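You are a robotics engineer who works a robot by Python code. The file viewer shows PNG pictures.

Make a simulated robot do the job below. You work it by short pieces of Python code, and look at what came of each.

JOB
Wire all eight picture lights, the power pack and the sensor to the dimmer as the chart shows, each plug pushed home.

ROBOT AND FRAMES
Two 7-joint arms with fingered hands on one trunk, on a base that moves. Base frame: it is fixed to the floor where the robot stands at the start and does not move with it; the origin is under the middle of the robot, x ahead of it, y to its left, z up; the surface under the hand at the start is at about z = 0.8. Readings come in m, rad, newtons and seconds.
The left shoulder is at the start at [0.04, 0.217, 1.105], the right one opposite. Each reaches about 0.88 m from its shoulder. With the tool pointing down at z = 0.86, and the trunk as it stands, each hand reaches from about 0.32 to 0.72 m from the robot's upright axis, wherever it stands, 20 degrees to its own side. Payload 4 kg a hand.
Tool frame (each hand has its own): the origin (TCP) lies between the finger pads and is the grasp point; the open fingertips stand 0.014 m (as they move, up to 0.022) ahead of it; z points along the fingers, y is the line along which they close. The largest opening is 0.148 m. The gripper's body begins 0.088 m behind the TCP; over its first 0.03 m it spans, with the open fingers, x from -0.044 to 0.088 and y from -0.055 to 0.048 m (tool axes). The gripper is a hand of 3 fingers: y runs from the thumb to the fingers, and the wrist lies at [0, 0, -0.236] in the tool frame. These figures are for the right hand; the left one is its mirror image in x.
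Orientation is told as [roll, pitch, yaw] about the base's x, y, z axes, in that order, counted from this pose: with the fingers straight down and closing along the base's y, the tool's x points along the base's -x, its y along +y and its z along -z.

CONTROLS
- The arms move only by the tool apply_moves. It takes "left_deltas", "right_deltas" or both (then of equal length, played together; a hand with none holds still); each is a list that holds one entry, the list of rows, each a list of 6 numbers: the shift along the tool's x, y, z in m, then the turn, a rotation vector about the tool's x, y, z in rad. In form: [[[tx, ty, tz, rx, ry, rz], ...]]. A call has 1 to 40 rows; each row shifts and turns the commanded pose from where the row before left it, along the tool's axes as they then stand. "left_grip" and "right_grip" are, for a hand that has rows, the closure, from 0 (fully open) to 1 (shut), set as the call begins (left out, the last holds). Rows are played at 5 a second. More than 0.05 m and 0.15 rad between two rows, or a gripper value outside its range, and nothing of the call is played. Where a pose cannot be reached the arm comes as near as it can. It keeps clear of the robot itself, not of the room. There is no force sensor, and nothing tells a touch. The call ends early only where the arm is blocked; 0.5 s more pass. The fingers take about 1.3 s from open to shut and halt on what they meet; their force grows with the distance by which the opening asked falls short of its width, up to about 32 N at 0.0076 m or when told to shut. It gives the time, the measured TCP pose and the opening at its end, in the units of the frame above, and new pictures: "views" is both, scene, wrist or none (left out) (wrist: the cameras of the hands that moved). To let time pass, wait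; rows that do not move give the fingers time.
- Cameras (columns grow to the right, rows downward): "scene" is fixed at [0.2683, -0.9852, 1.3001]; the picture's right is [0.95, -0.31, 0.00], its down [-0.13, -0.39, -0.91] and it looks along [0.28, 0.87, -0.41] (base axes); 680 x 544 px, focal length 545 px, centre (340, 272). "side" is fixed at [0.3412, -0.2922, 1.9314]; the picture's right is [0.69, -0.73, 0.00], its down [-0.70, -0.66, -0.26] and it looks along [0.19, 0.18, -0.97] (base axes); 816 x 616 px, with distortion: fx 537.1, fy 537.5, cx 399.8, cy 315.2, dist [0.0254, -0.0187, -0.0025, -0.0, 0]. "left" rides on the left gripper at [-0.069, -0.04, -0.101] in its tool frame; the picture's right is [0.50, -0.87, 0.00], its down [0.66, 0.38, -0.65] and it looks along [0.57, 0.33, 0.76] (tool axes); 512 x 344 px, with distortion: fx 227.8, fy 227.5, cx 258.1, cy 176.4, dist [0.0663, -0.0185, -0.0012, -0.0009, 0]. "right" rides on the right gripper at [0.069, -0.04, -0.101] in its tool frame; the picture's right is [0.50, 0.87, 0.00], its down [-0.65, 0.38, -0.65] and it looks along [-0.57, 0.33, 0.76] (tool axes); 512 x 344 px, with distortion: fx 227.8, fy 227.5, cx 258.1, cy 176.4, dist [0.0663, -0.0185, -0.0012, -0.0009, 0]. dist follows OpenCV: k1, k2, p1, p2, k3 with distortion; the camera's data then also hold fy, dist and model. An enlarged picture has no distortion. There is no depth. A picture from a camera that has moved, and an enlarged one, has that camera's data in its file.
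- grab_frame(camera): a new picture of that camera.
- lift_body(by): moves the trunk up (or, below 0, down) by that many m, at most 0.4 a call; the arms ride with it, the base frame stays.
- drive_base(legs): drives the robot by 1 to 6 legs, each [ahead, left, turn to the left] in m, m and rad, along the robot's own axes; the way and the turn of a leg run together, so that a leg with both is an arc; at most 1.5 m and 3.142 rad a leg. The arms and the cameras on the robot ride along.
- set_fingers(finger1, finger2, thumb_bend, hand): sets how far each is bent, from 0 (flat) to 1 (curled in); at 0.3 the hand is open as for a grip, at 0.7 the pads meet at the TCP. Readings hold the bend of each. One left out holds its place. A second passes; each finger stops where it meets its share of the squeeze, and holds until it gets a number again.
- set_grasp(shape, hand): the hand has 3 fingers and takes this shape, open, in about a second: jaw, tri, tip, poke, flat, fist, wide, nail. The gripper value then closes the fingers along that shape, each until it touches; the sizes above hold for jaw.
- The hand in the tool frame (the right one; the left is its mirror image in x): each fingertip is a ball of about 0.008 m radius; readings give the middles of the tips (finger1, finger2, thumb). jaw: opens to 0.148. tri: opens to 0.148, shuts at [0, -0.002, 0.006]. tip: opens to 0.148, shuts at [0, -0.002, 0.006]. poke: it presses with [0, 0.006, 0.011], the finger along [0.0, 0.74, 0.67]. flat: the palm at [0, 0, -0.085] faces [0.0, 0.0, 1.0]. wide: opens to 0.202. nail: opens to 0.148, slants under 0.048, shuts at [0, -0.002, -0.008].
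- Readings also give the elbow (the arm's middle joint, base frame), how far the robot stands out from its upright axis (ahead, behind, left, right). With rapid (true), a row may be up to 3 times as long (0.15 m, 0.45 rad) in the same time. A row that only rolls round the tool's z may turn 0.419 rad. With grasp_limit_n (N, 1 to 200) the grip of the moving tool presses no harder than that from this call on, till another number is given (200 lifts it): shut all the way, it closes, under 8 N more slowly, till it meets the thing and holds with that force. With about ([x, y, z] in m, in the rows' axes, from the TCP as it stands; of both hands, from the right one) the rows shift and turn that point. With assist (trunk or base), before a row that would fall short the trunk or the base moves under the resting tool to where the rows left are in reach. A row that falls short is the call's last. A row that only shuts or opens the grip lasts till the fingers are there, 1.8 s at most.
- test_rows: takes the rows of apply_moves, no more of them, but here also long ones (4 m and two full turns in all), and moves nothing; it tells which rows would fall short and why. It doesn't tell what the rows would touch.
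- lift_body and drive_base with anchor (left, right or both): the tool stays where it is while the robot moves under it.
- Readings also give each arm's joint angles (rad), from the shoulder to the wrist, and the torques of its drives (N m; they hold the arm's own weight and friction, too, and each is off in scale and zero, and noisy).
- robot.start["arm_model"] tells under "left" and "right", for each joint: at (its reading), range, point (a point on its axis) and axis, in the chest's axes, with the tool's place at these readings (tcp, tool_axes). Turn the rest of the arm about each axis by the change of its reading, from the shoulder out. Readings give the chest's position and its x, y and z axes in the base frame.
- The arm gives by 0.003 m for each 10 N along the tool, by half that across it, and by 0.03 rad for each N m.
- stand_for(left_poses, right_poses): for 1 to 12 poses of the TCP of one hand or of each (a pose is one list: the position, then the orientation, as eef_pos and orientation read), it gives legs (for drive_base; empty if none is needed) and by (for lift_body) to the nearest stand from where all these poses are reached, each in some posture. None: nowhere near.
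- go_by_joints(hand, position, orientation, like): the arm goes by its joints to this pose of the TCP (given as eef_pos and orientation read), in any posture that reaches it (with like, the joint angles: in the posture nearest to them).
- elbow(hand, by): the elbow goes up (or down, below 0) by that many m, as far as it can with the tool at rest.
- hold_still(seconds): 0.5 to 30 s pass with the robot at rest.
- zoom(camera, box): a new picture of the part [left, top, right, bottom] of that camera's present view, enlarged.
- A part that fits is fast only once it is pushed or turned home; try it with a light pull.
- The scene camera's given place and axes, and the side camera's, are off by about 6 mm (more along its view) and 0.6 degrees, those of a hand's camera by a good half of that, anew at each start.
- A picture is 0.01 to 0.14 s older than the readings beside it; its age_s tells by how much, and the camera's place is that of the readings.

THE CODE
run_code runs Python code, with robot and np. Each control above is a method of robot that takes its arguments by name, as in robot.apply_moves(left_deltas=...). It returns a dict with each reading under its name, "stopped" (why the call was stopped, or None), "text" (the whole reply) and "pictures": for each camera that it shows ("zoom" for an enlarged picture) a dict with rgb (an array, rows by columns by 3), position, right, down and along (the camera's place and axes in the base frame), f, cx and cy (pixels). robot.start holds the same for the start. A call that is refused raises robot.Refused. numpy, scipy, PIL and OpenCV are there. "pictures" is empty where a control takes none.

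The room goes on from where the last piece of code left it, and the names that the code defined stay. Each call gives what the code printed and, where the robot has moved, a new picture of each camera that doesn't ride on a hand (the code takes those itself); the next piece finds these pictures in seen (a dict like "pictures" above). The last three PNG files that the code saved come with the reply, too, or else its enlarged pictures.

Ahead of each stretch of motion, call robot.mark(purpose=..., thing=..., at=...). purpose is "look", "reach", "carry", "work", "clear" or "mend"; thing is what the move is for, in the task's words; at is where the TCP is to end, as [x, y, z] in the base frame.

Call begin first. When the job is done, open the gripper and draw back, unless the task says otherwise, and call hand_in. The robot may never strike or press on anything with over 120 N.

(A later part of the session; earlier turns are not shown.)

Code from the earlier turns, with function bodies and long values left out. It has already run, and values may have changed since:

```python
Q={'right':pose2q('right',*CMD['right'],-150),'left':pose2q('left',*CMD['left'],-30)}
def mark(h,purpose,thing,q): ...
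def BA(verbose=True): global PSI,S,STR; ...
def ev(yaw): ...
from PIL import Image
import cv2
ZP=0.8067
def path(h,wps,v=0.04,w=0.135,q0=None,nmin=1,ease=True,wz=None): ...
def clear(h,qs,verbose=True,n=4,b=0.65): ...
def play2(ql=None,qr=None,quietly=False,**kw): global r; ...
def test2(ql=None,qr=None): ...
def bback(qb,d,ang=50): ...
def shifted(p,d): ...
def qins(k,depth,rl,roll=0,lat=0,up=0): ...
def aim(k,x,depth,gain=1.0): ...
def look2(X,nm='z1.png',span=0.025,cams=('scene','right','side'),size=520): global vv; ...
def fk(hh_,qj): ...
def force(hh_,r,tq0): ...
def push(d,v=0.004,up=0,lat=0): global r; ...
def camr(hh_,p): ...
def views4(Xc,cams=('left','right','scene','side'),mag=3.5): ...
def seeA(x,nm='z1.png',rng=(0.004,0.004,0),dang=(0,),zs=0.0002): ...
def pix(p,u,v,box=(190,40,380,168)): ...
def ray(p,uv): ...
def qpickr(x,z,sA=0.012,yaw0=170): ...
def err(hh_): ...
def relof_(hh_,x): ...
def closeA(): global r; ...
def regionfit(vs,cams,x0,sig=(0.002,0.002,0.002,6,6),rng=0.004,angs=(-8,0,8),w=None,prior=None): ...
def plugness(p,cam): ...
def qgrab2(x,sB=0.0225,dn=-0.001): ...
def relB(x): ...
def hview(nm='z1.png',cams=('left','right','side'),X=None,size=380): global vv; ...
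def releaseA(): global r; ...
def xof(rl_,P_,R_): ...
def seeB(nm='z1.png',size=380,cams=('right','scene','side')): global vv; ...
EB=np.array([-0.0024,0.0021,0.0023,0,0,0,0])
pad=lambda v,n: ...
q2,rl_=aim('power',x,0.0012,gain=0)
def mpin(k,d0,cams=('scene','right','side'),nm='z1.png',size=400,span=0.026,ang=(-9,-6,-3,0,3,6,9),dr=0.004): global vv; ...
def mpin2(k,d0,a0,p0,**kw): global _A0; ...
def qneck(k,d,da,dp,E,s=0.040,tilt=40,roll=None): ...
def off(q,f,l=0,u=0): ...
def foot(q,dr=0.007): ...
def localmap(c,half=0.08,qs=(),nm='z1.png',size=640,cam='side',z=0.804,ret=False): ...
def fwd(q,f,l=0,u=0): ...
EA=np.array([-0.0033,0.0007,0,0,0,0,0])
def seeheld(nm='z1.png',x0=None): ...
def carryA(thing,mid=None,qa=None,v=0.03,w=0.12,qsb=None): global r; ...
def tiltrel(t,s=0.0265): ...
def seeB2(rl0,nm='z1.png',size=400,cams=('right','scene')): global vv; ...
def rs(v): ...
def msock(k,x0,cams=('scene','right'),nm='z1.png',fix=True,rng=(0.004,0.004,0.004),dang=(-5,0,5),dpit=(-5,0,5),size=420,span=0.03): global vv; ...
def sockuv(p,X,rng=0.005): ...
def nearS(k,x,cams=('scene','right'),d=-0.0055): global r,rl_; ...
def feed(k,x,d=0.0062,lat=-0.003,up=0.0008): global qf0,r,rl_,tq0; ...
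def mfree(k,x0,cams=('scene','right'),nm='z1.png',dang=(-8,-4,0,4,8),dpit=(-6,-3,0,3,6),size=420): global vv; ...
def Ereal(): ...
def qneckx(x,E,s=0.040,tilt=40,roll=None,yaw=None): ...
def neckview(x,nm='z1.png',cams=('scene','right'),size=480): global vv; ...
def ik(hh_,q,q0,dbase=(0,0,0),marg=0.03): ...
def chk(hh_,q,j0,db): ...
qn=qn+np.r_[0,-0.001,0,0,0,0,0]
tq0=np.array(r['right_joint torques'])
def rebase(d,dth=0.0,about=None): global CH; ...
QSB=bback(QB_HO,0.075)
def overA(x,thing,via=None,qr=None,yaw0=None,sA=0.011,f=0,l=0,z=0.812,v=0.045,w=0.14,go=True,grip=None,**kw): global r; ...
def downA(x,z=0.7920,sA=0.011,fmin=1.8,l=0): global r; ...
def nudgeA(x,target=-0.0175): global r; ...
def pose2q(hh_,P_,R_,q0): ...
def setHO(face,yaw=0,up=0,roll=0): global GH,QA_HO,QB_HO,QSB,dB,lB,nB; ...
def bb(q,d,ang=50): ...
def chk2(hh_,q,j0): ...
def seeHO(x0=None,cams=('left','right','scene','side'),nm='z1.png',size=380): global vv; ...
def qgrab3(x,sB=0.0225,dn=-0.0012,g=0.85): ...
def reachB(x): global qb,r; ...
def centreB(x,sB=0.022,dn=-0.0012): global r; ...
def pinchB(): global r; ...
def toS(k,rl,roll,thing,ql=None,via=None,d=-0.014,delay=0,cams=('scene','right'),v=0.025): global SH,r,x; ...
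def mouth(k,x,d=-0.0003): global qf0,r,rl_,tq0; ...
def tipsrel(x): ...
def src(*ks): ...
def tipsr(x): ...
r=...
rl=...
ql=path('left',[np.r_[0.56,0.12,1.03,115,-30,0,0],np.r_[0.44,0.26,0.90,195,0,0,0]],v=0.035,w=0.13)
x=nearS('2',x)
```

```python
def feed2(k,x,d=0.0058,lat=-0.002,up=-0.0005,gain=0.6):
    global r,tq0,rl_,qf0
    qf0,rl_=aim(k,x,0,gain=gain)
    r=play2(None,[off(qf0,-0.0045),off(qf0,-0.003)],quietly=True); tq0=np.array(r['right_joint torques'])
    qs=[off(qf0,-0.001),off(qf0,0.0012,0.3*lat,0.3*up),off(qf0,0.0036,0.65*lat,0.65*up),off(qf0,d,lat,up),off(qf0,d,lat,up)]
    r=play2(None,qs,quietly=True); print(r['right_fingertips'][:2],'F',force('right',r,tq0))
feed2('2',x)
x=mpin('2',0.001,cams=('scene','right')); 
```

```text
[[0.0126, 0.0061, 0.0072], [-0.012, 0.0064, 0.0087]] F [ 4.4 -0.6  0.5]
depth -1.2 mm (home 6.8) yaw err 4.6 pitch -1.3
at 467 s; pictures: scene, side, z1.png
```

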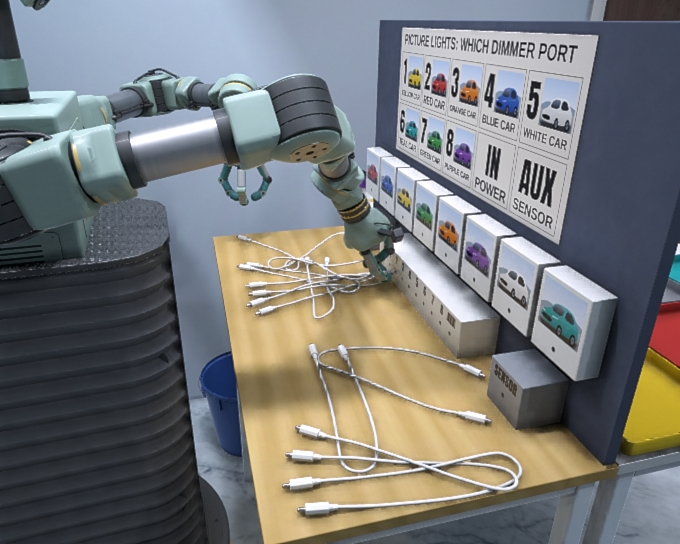

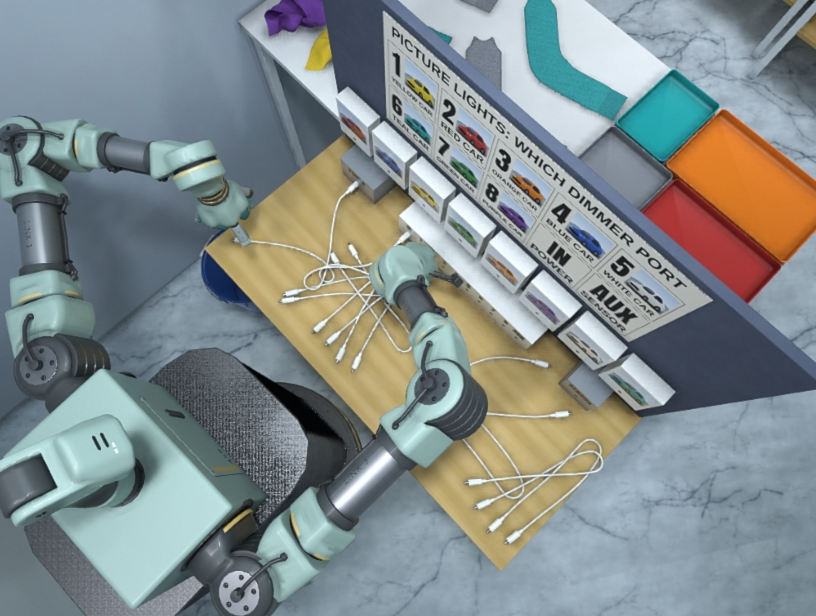

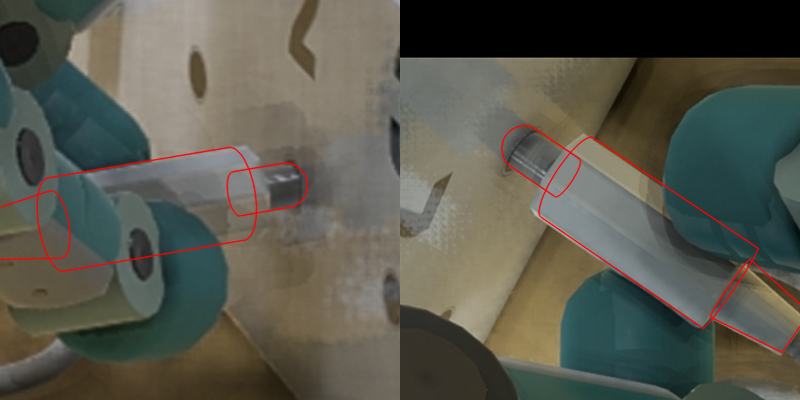

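```python
push(0.003,v=0.003,lat=0.001,up=0.0)
x=mfree('2',np.r_[S['2']+0.001*ev(PSI),x[3]-2,x[4]]); tipsrel(x)
```

```text
right t 468.4 rows 3 err [ 0.5 -2.6  3.9] [ 0. -2.  4.] q [ 1.84  0.14 -2.23  1.48 -2.04  0.92  1.4 ] [0.69, 0.68, 1.0]
[[0.0091, 0.0036, 0.0056], [-0.0084, 0.0063, 0.0082]] F [ 1.5 -0.7  0.8]
Traceback (most recent call last):
  File "code283", line 2, in <module>
    x=mfree('2',np.r_[S['2']+0.001*ev(PSI),x[3]-2,x[4]]); tipsrel(x)
                                           ~^^^
IndexError: tuple index out of range
at 468 s; pictures: scene, side
```

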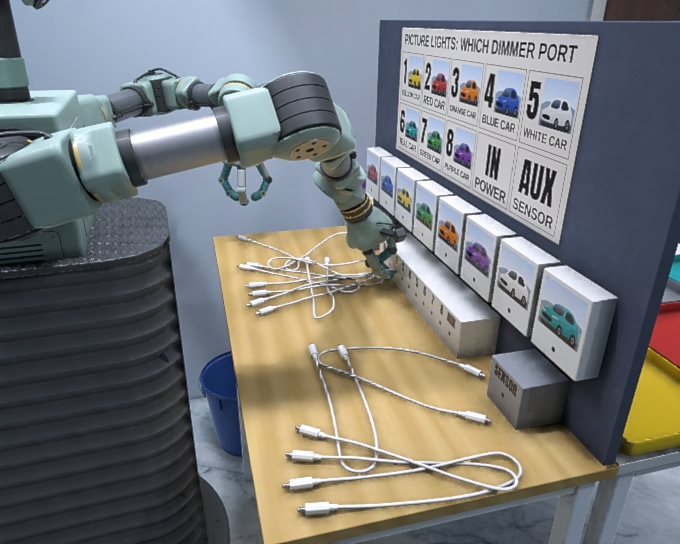

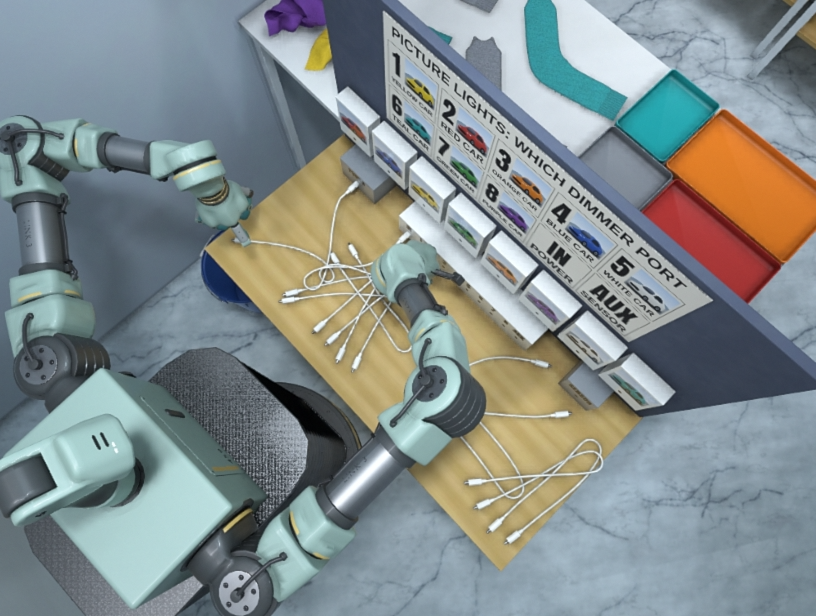

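```python
look2(S['2']-0.018*ev(PSI),span=0.04,size=560)
```

```text
at 469 s; pictures: z1.png
```

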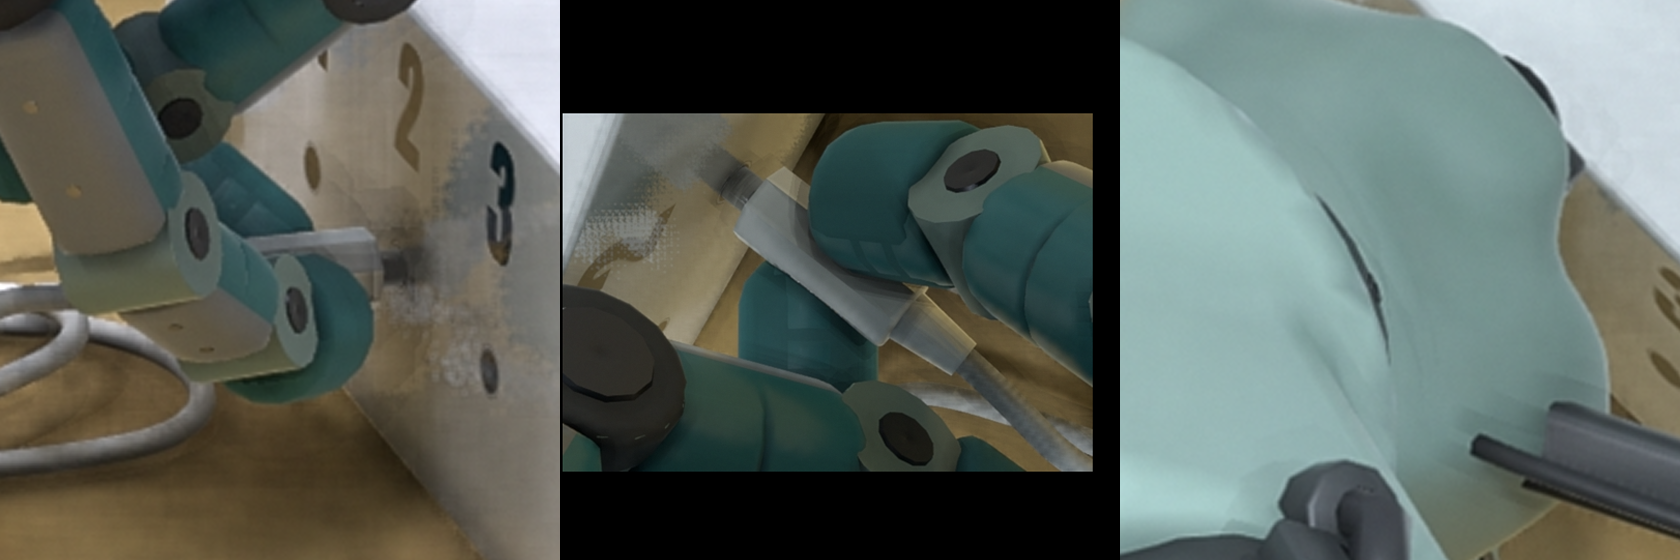

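```python
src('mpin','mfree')
x=mfree('2',np.r_[S['2']+0.001*ev(PSI),PSI,0]); tipsrel(x); tipsr(x)
```

```text
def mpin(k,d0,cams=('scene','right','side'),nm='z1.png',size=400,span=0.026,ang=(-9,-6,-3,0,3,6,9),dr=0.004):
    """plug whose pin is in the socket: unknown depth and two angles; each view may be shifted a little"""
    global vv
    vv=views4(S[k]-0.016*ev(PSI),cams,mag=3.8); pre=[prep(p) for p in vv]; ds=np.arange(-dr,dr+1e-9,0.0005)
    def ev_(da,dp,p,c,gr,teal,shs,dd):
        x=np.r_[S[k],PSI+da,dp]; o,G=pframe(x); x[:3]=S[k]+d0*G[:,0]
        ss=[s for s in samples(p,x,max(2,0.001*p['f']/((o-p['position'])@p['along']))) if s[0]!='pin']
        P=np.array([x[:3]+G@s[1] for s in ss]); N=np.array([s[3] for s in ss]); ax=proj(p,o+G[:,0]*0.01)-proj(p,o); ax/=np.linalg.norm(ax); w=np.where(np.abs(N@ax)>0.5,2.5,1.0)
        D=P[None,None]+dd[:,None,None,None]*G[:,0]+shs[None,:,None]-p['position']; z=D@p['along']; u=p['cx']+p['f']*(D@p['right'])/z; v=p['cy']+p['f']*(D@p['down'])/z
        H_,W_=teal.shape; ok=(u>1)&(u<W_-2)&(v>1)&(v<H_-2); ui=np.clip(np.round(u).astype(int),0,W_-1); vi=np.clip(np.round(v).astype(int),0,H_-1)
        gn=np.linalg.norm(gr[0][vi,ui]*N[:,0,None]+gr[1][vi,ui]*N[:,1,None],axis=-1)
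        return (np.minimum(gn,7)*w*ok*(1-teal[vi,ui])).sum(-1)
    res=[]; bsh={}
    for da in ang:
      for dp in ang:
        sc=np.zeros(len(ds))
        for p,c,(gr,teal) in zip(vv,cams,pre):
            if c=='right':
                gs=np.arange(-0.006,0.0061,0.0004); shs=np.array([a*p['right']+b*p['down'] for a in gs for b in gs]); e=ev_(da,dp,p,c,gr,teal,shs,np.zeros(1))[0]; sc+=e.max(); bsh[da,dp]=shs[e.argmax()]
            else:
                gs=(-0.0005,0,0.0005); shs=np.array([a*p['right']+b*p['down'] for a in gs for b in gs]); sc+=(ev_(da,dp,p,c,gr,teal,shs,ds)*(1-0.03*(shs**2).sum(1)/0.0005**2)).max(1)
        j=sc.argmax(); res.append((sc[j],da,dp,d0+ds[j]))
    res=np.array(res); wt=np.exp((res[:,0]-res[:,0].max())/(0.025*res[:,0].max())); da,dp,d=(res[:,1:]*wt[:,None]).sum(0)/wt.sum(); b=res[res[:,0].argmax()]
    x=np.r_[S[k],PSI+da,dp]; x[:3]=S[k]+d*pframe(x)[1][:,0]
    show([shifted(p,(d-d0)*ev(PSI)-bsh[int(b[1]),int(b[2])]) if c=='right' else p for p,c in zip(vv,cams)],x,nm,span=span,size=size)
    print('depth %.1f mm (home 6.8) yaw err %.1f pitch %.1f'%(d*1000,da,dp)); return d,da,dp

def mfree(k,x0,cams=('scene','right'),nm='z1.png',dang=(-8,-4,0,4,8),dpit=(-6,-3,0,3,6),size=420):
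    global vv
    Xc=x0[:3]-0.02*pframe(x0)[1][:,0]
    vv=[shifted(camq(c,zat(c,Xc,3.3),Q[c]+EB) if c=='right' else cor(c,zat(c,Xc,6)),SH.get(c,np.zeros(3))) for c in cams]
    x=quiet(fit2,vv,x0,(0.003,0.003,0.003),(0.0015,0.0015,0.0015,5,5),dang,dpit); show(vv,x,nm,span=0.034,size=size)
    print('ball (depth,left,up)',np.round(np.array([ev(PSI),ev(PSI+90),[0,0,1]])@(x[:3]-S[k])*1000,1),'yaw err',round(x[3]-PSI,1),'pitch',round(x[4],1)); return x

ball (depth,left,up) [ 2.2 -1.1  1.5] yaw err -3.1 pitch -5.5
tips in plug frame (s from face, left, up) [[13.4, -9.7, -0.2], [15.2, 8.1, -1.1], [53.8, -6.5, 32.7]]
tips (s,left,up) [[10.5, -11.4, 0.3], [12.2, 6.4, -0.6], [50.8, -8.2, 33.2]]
at 469 s; pictures: z1.png
```

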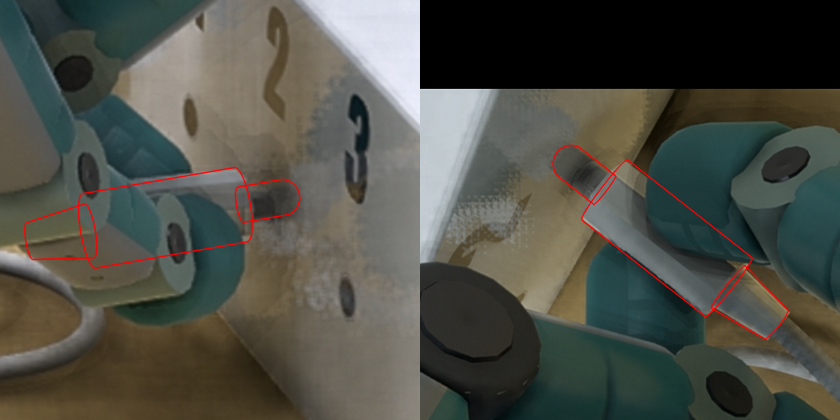

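```python
r=robot.set_fingers(finger1=0.63,finger2=0.63,hand='right'); print(r['right_fingertips'][:2])
x=mfree('2',np.r_[S['2']+0.002*ev(PSI),PSI,0]); tipsrel(x)
```

```text
[[0.0175, 0.0105, 0.0064], [-0.0177, 0.0101, 0.0069]]
ball (depth,left,up) [ 1.9 -1.   1.6] yaw err -2.1 pitch -3.7
tips in plug frame (s from face, left, up) [[19.1, -17.2, -5.8], [18.6, 17.7, -1.2], [54.4, -5.4, 30.6]]
at 470 s; pictures: scene, side, z1.png
```

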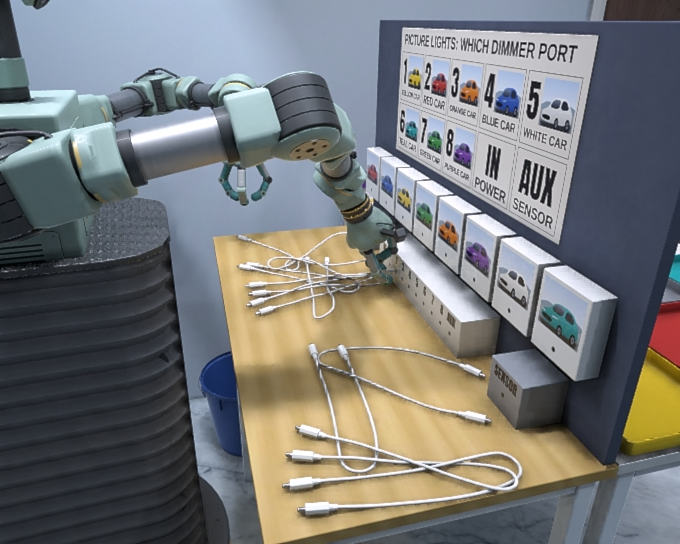

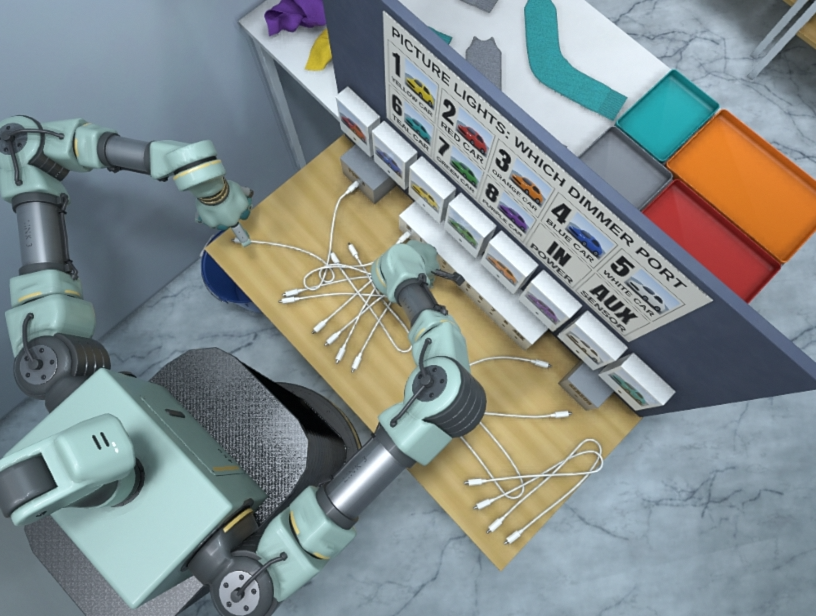

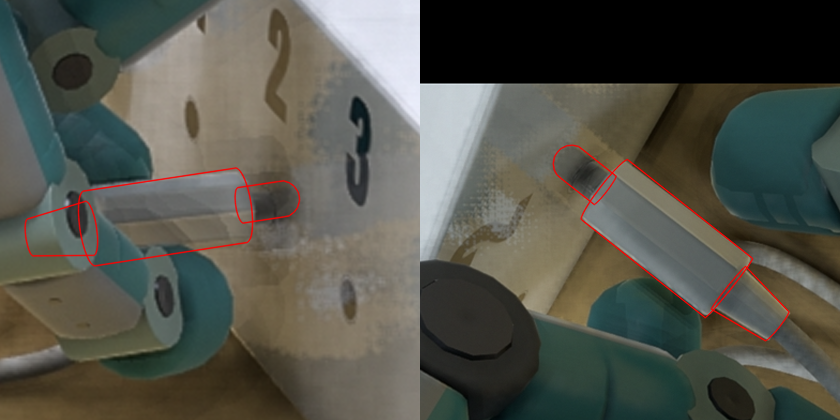

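```python
def toneck(x,roll=None,tilt=40):
    global r,qn
    qn=qneckx(x,Ereal(),s=0.040,tilt=tilt,roll=roll); qs=path('right',[qn],v=0.012,w=0.09); c=clear('right',[qn+EB,off(qn+EB,0.017)],n=2)
    t=test2(None,np.vstack([qs,[off(qn,0.017)]]))
    if 'every row' not in t: print(t[:300]); return False
    r=play2(None,np.vstack([qs,qs[-1:]]),quietly=True); tipsrel(x); neckview(x); return True
toneck(x)
```

```text
clear [('f10', 'table', 17), ('thumbk', 'dimmer', 19)]
tips in plug frame (s from face, left, up) [[37.9, -15.3, -6.2], [38.3, 19.6, -1.4], [78.3, -2.8, 21.6]]
at 471 s; pictures: scene, side, z1.png
```

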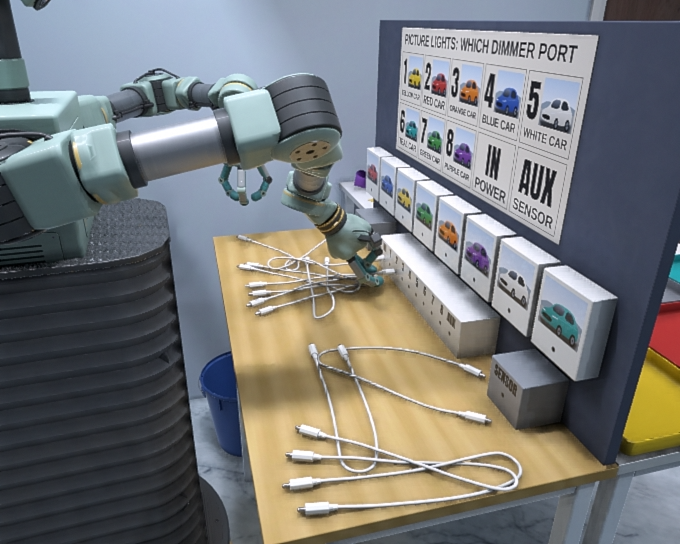

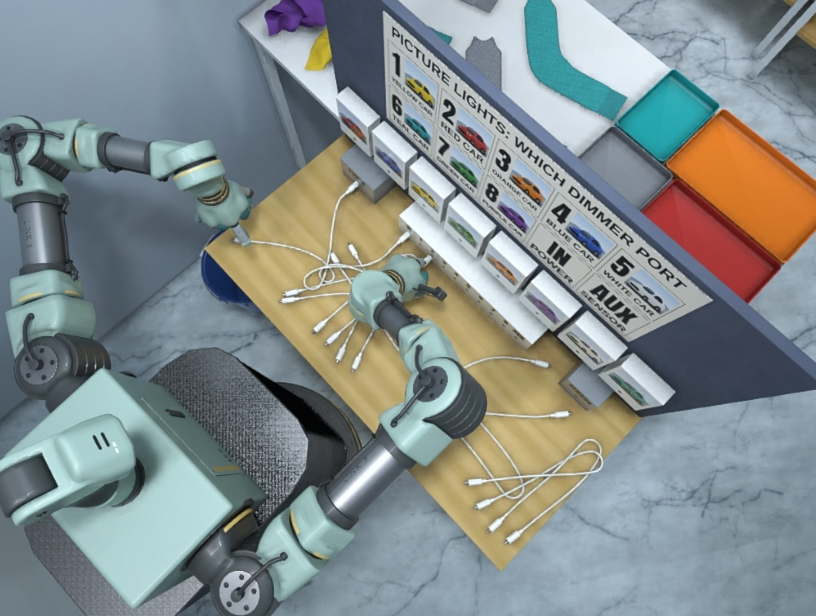

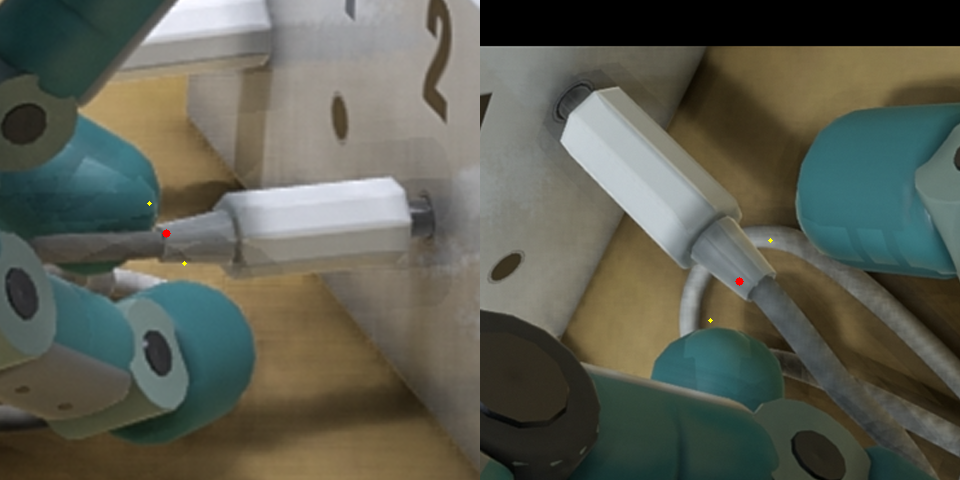

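```python
r=robot.set_fingers(finger1=0.70,finger2=0.70,hand='right'); print(r['right_fingertips'][:2]); tq0=np.array(r['right_joint torques'])
push(0.011,v=0.004,lat=-0.001,up=0.0005)
dd=mpin('2',0.005,cams=('scene','right'))
```

```text
[[0.0084, 0.0046, 0.0068], [-0.0093, 0.0042, 0.0062]]
right t 474.4 rows 5 err [-0.6 -0.9  2.4] [-8.  4.  1.] q [ 1.83  0.14 -2.25  1.68 -2.52  1.06  1.76] [0.69, 0.67, 1.0]
[[0.0098, 0.0001, 0.0068], [-0.0126, -0.001, 0.0091]] F [ 1.8 -0.9  4.2]
depth 7.5 mm (home 6.8) yaw err -1.5 pitch 7.3
at 474 s; pictures: scene, side, z1.png
```

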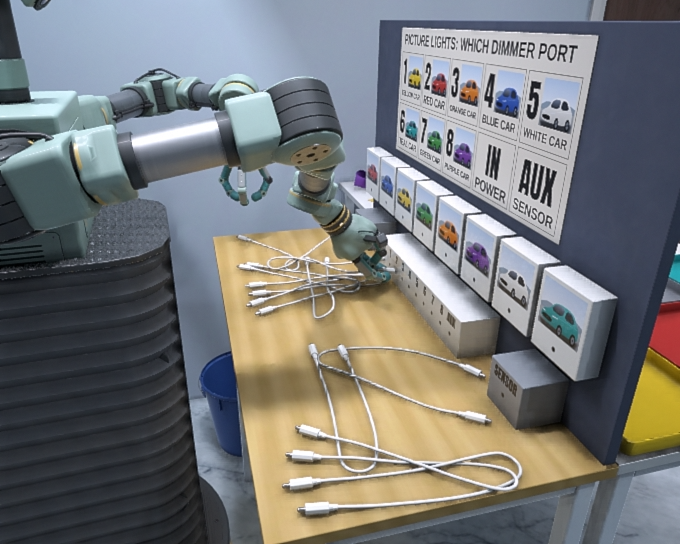

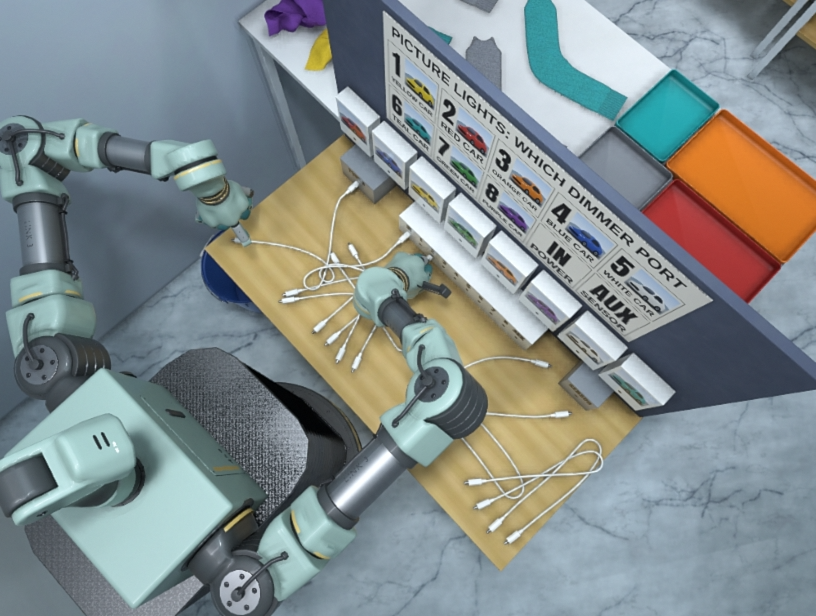

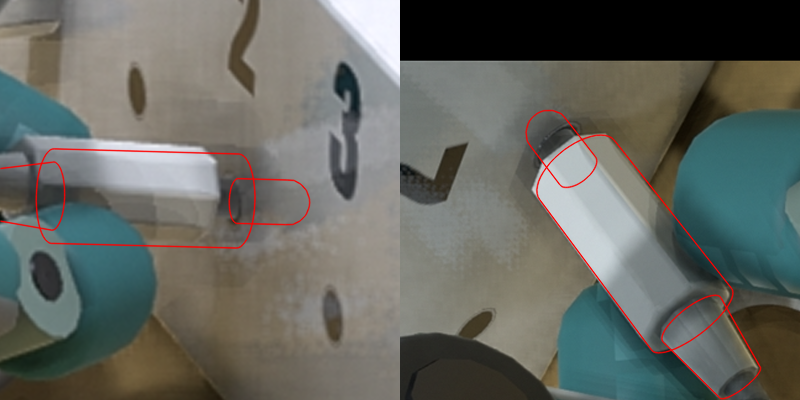

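```python
mark('right','mend','plug B2 in dimmer port 2',qn)
r=robot.set_fingers(finger1=0.635,finger2=0.635,hand='right')
q=off(qn,0.0005,-0.001,0.0005); r=play2(None,[off(Q['right'],-0.005),q,q],quietly=True,grasp_limit_n=200)
x=mfree('2',np.r_[S['2']+0.003*ev(PSI),PSI,0],nm='z2.png'); tipsrel(x); neckview(x)
```

```text
ball (depth,left,up) [ 2.7  0.7 -0.1] yaw err 0.6 pitch 4.7
tips in plug frame (s from face, left, up) [[38.6, -17.2, -10.8], [38.1, 18.1, -5.4], [82.2, -3.9, 10.8]]
at 477 s; pictures: scene, side, z2.png, z1.png
```

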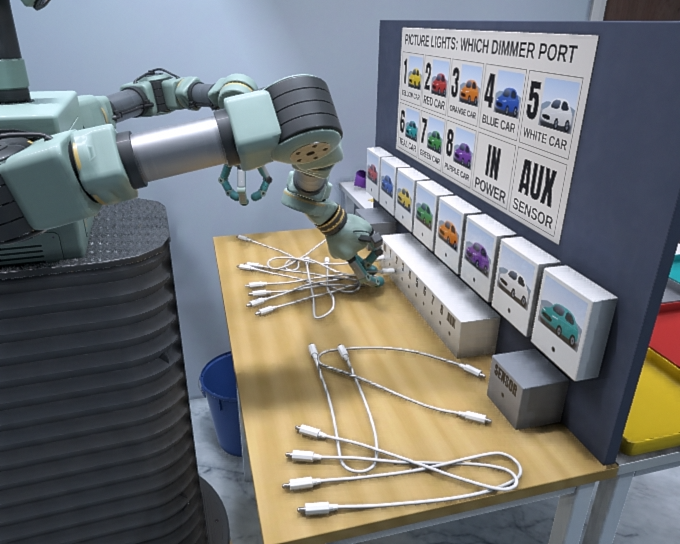

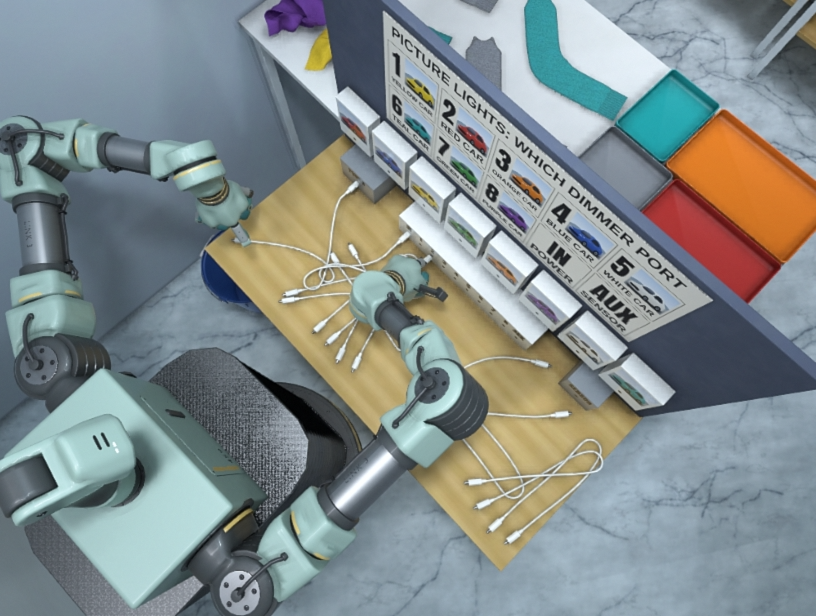

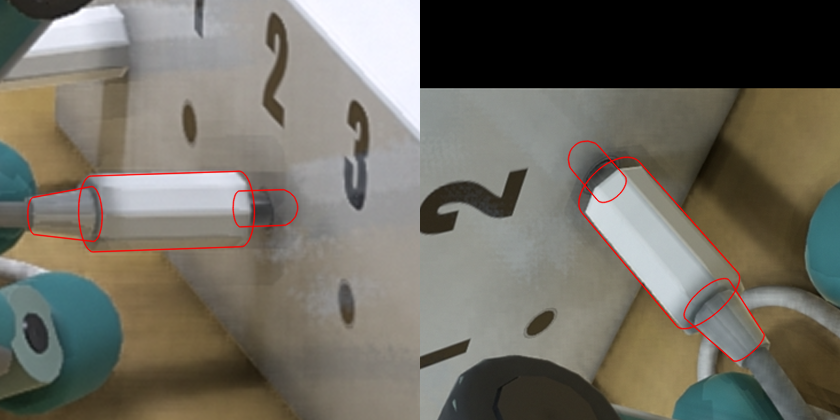

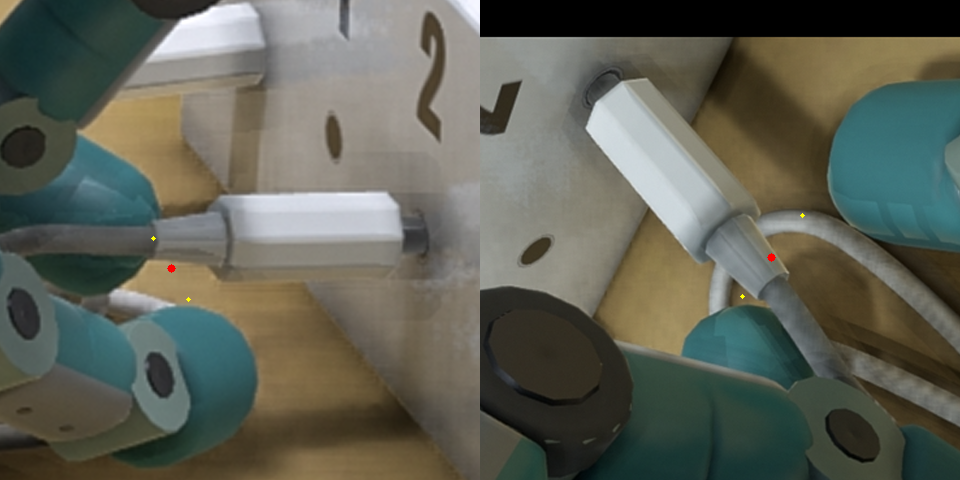

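```python
q=off(Q['right'],0.0,0.0003,0.0045); mark('right','work','plug B2 into dimmer port 2',off(q,0.015))
r=play2(None,[q,q],quietly=True)
r=robot.set_fingers(finger1=0.70,finger2=0.70,hand='right'); print(r['right_fingertips'][:2]); tq0=np.array(r['right_joint torques'])
neckview(x,nm='z2.png')
push(0.010,v=0.004,lat=0,up=-0.0015)
x=mfree('2',np.r_[S['2']+0.005*ev(PSI),PSI,0]); tipsrel(x)
```

```text
[[0.0091, 0.0028, 0.0061], [-0.008, 0.0034, 0.0057]]
right t 480.0 rows 5 err [-4.3 -1.2  2.5] [-10.   2.   0.] q [ 1.83  0.15 -2.24  1.69 -2.51  1.07  1.75] [0.69, 0.69, 1.0]
[[0.008, 0.0028, 0.0063], [-0.0088, 0.003, 0.0073]] F [10.6 -0.8  1. ]
ball (depth,left,up) [ 5.1  1.1 -0.3] yaw err 0.9 pitch 6.1
tips in plug frame (s from face, left, up) [[27.8, -8.1, -2.4], [27.2, 8.6, -0.9], [78.6, -2.0, 12.0]]
at 480 s; pictures: scene, side, z2.png, z1.png
```

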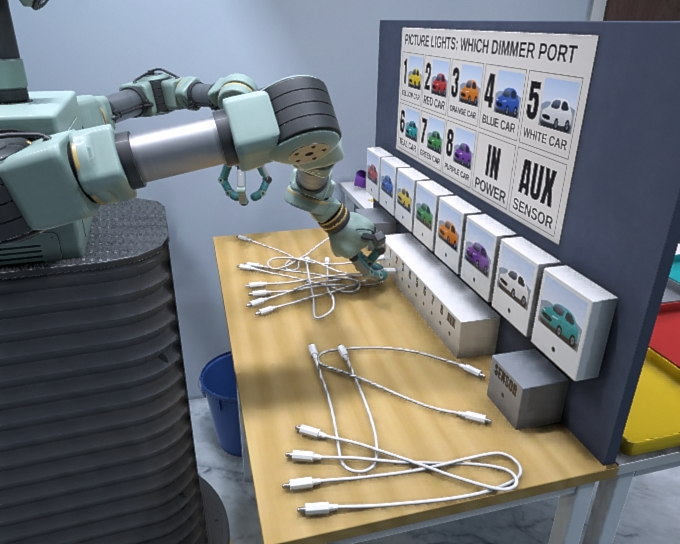

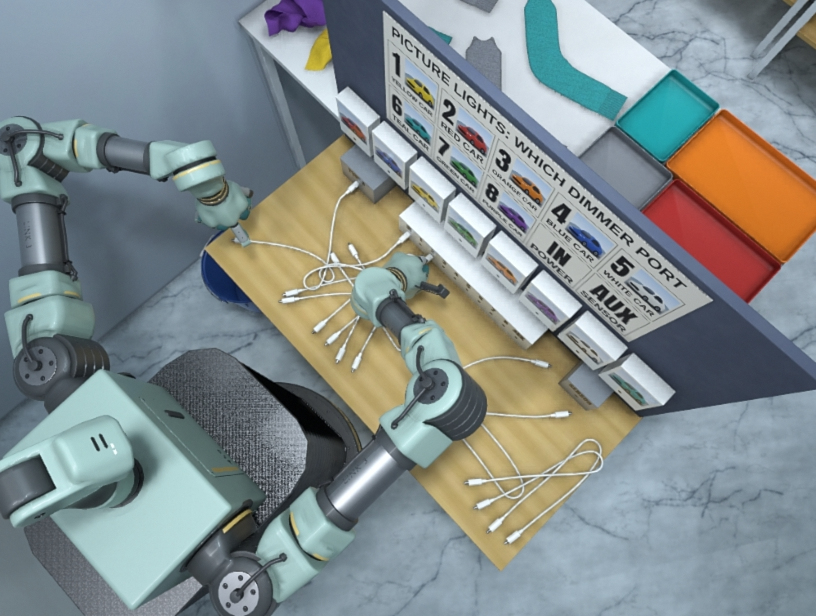

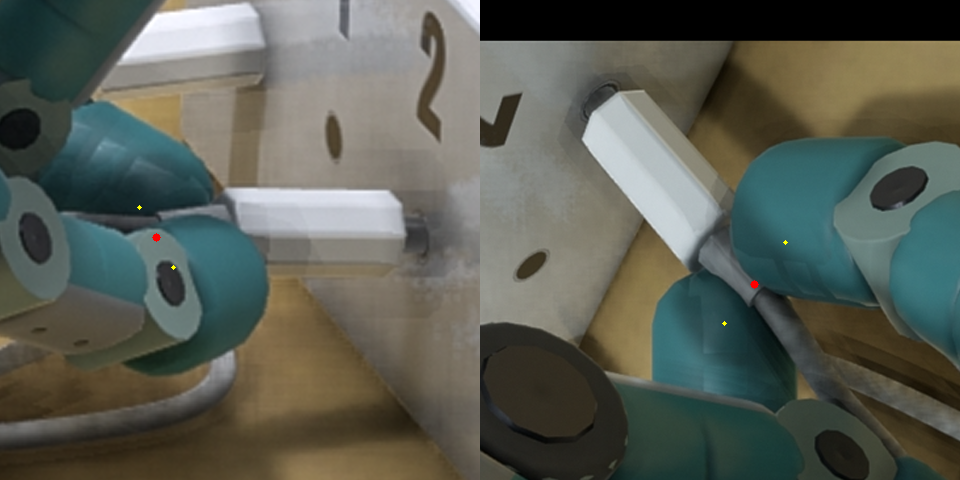

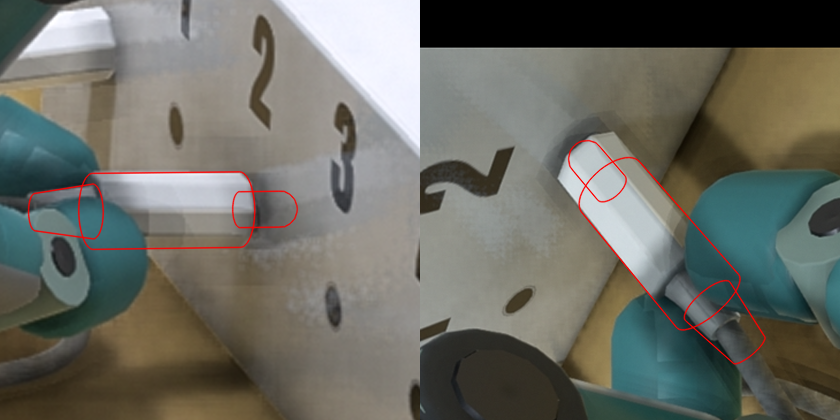

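```python
push(0.0025,v=0.003,lat=0.0003,up=-0.0028)
look2(S['2']-0.012*ev(PSI),span=0.025,cams=('scene','right'),size=480)
```

```text
right t 481.1 rows 3 err [-3.2 -1.3  4.7] [-6.  2.  2.] q [ 1.82  0.15 -2.24  1.67 -2.52  1.06  1.74] [0.68, 0.69, 1.0]
[[0.0096, 0.0073, 0.007], [-0.0084, 0.0057, 0.0058]] F [6.4 0.1 0.1]
at 481 s; pictures: scene, side, z1.png
```

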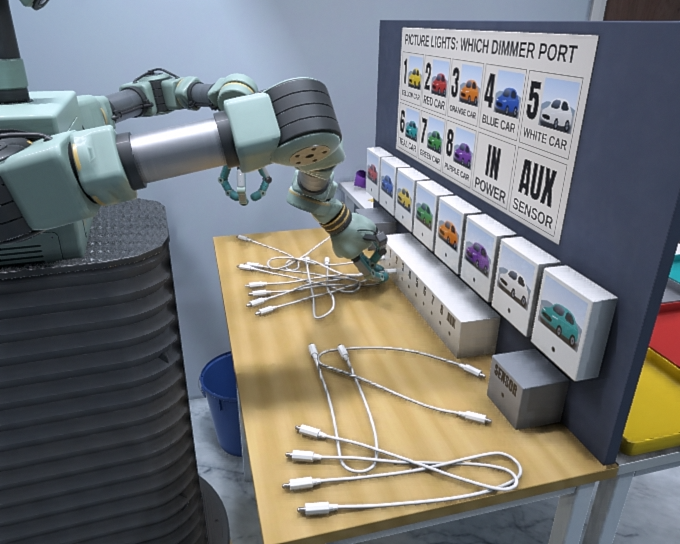

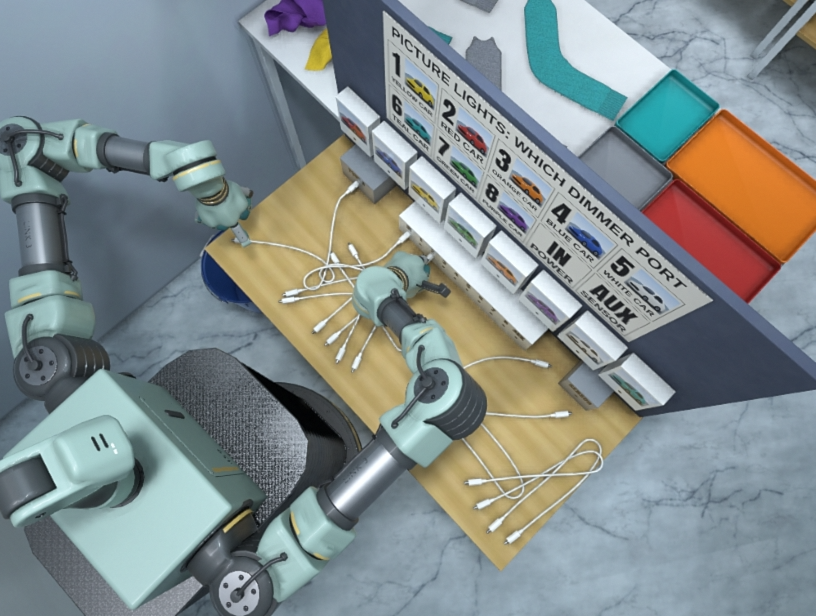

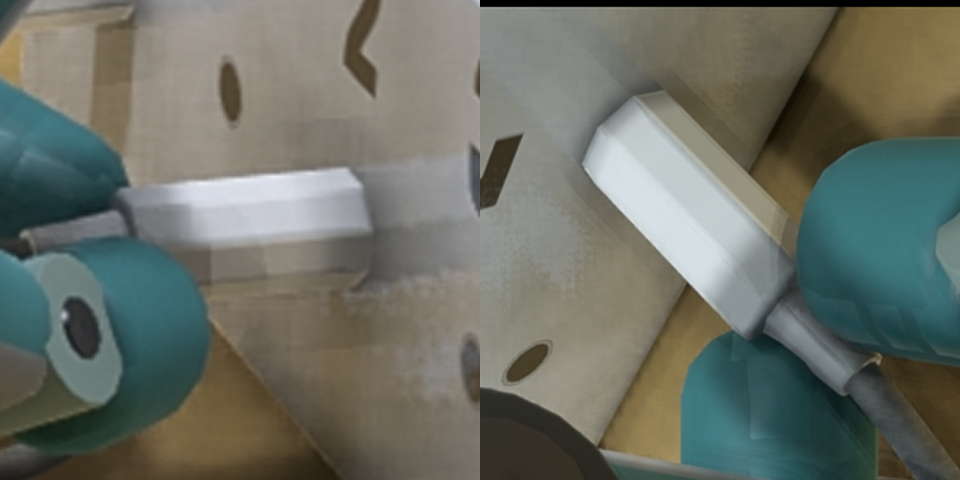

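```python
def finish(k,press=0.003,pull=0.010):
    global r
    q=Q['right'].copy(); r=play2(None,[off(q,press/2),off(q,press),off(q,press)],quietly=True); print('press',force('right',r,tq0))
    q=Q['right'].copy(); r=play2(None,[off(q,-pull/3),off(q,-2*pull/3),off(q,-pull),off(q,-pull)],quietly=True); print('pull',force('right',r,tq0),r['right_fingertips'][:2])
    look2(S[k]-0.012*ev(PSI),span=0.025,cams=('scene','right'),size=400)
finish('2',0.0035,0.011)
p=camr('left',robot.grab_frame(camera='left')['pictures']['left']); Image.fromarray(cv2.resize(p['rgb'],None,fx=1.5,fy=1.5)).save('z2.png')
localmap((0.5,0.2),0.16,nm='z3.png')
```

```text
press [11.1  0.6 -2.3]
pull [ 1.4 -1.1  2. ] [[0.0091, -0.0001, 0.0048], [-0.0087, 0.0001, 0.0058]]
at 483 s; pictures: scene, side, z1.png, z2.png, z3.png
```

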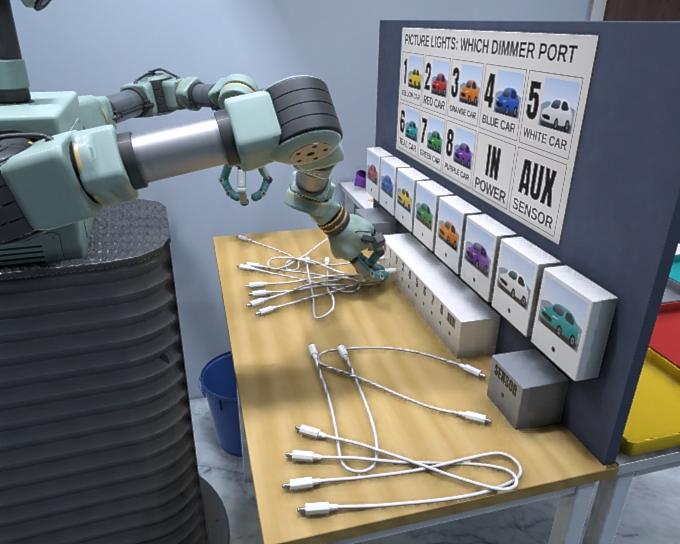

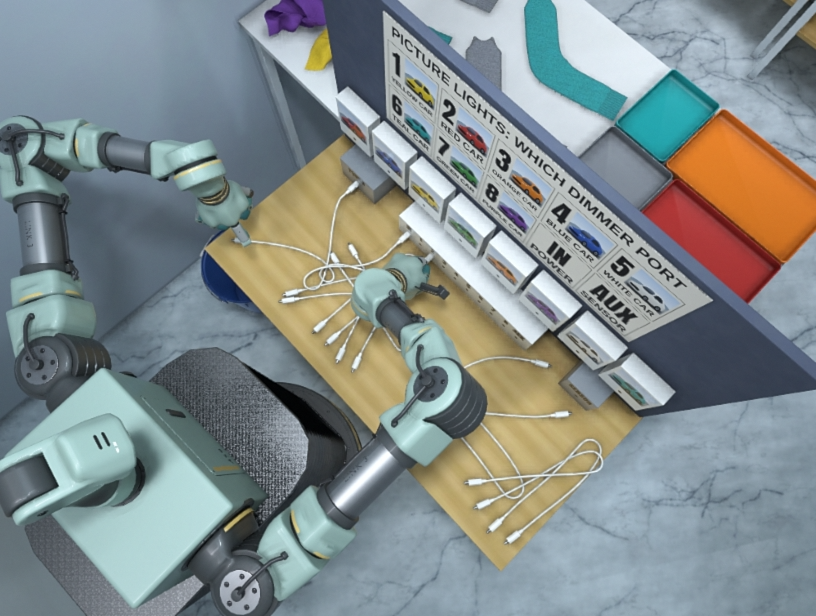

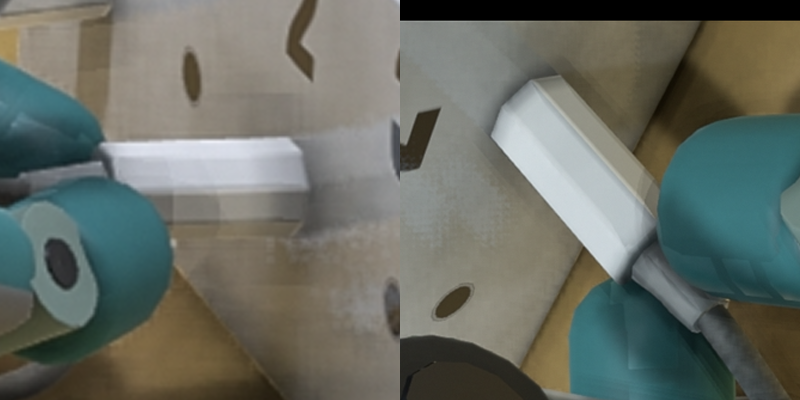

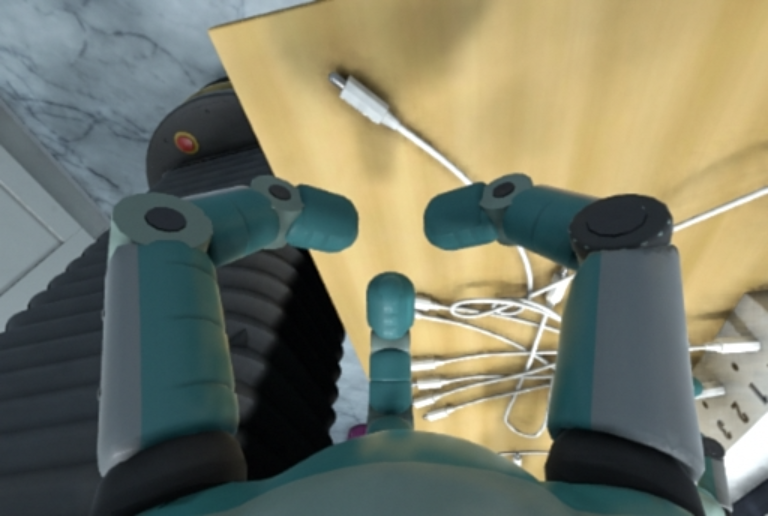

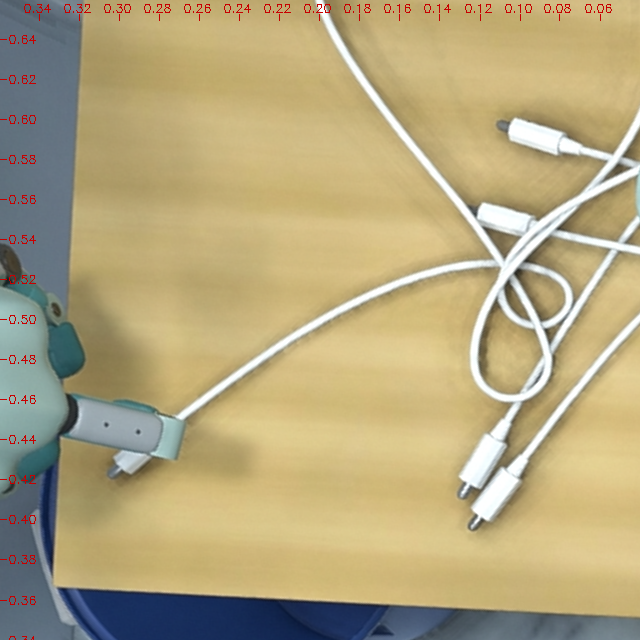

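```python
xr=seeA(np.array([0.4265,0.303,ZP,128,0]),rng=(0.006,0.006,0),dang=(-6,0,6),nm='z2.png'); print(xr)
def leave(thing,to=None,v=0.04):
    """open the right hand; gives the way from the plug to the standby place"""
    global r
    to=QSB if to is None else to; q=Q['right'].copy(); mark('right','clear',thing,to)
    r=robot.set_fingers(finger1=0.62,finger2=0.62,hand='right'); b=bback(q,0.04,ang=30)
    mid=np.r_[0.35*b[:2]+0.65*to[:2],0.45*b[2]+0.55*to[2],0.5*(b[3:]+to[3:])]
    return path('right',[b,mid,to],v=v,w=0.13)
if abs(xr[3]-128)<12:
    qr=leave('plug B2 in dimmer port 2')
    x=xr-[0.003,0,0,0,0]; q1=qpickr(x,0.812,0.011,200)-EA
    ql=path('left',[q1+np.r_[0.002,-0.004,0.03,-2,0,0,0],q1],nmin=len(qr)); t=test2(ql,qr); print(t[:200])
    if 'every row' in t:
        mark('left','reach','plug B1 on the table',q1); r=play2(ql,qr,quietly=True)
        xr=seeA(xr,rng=(0.004,0.004,0),dang=(-4,0,4)); print(xr)
```

```text
[  0.4258   0.3033   0.8067 129.7661  -0.0042]
every row is in reach
[  0.4257   0.3054   0.8067 130.0888  -0.0263]
at 487 s; pictures: scene, side, z2.png, z1.png
```

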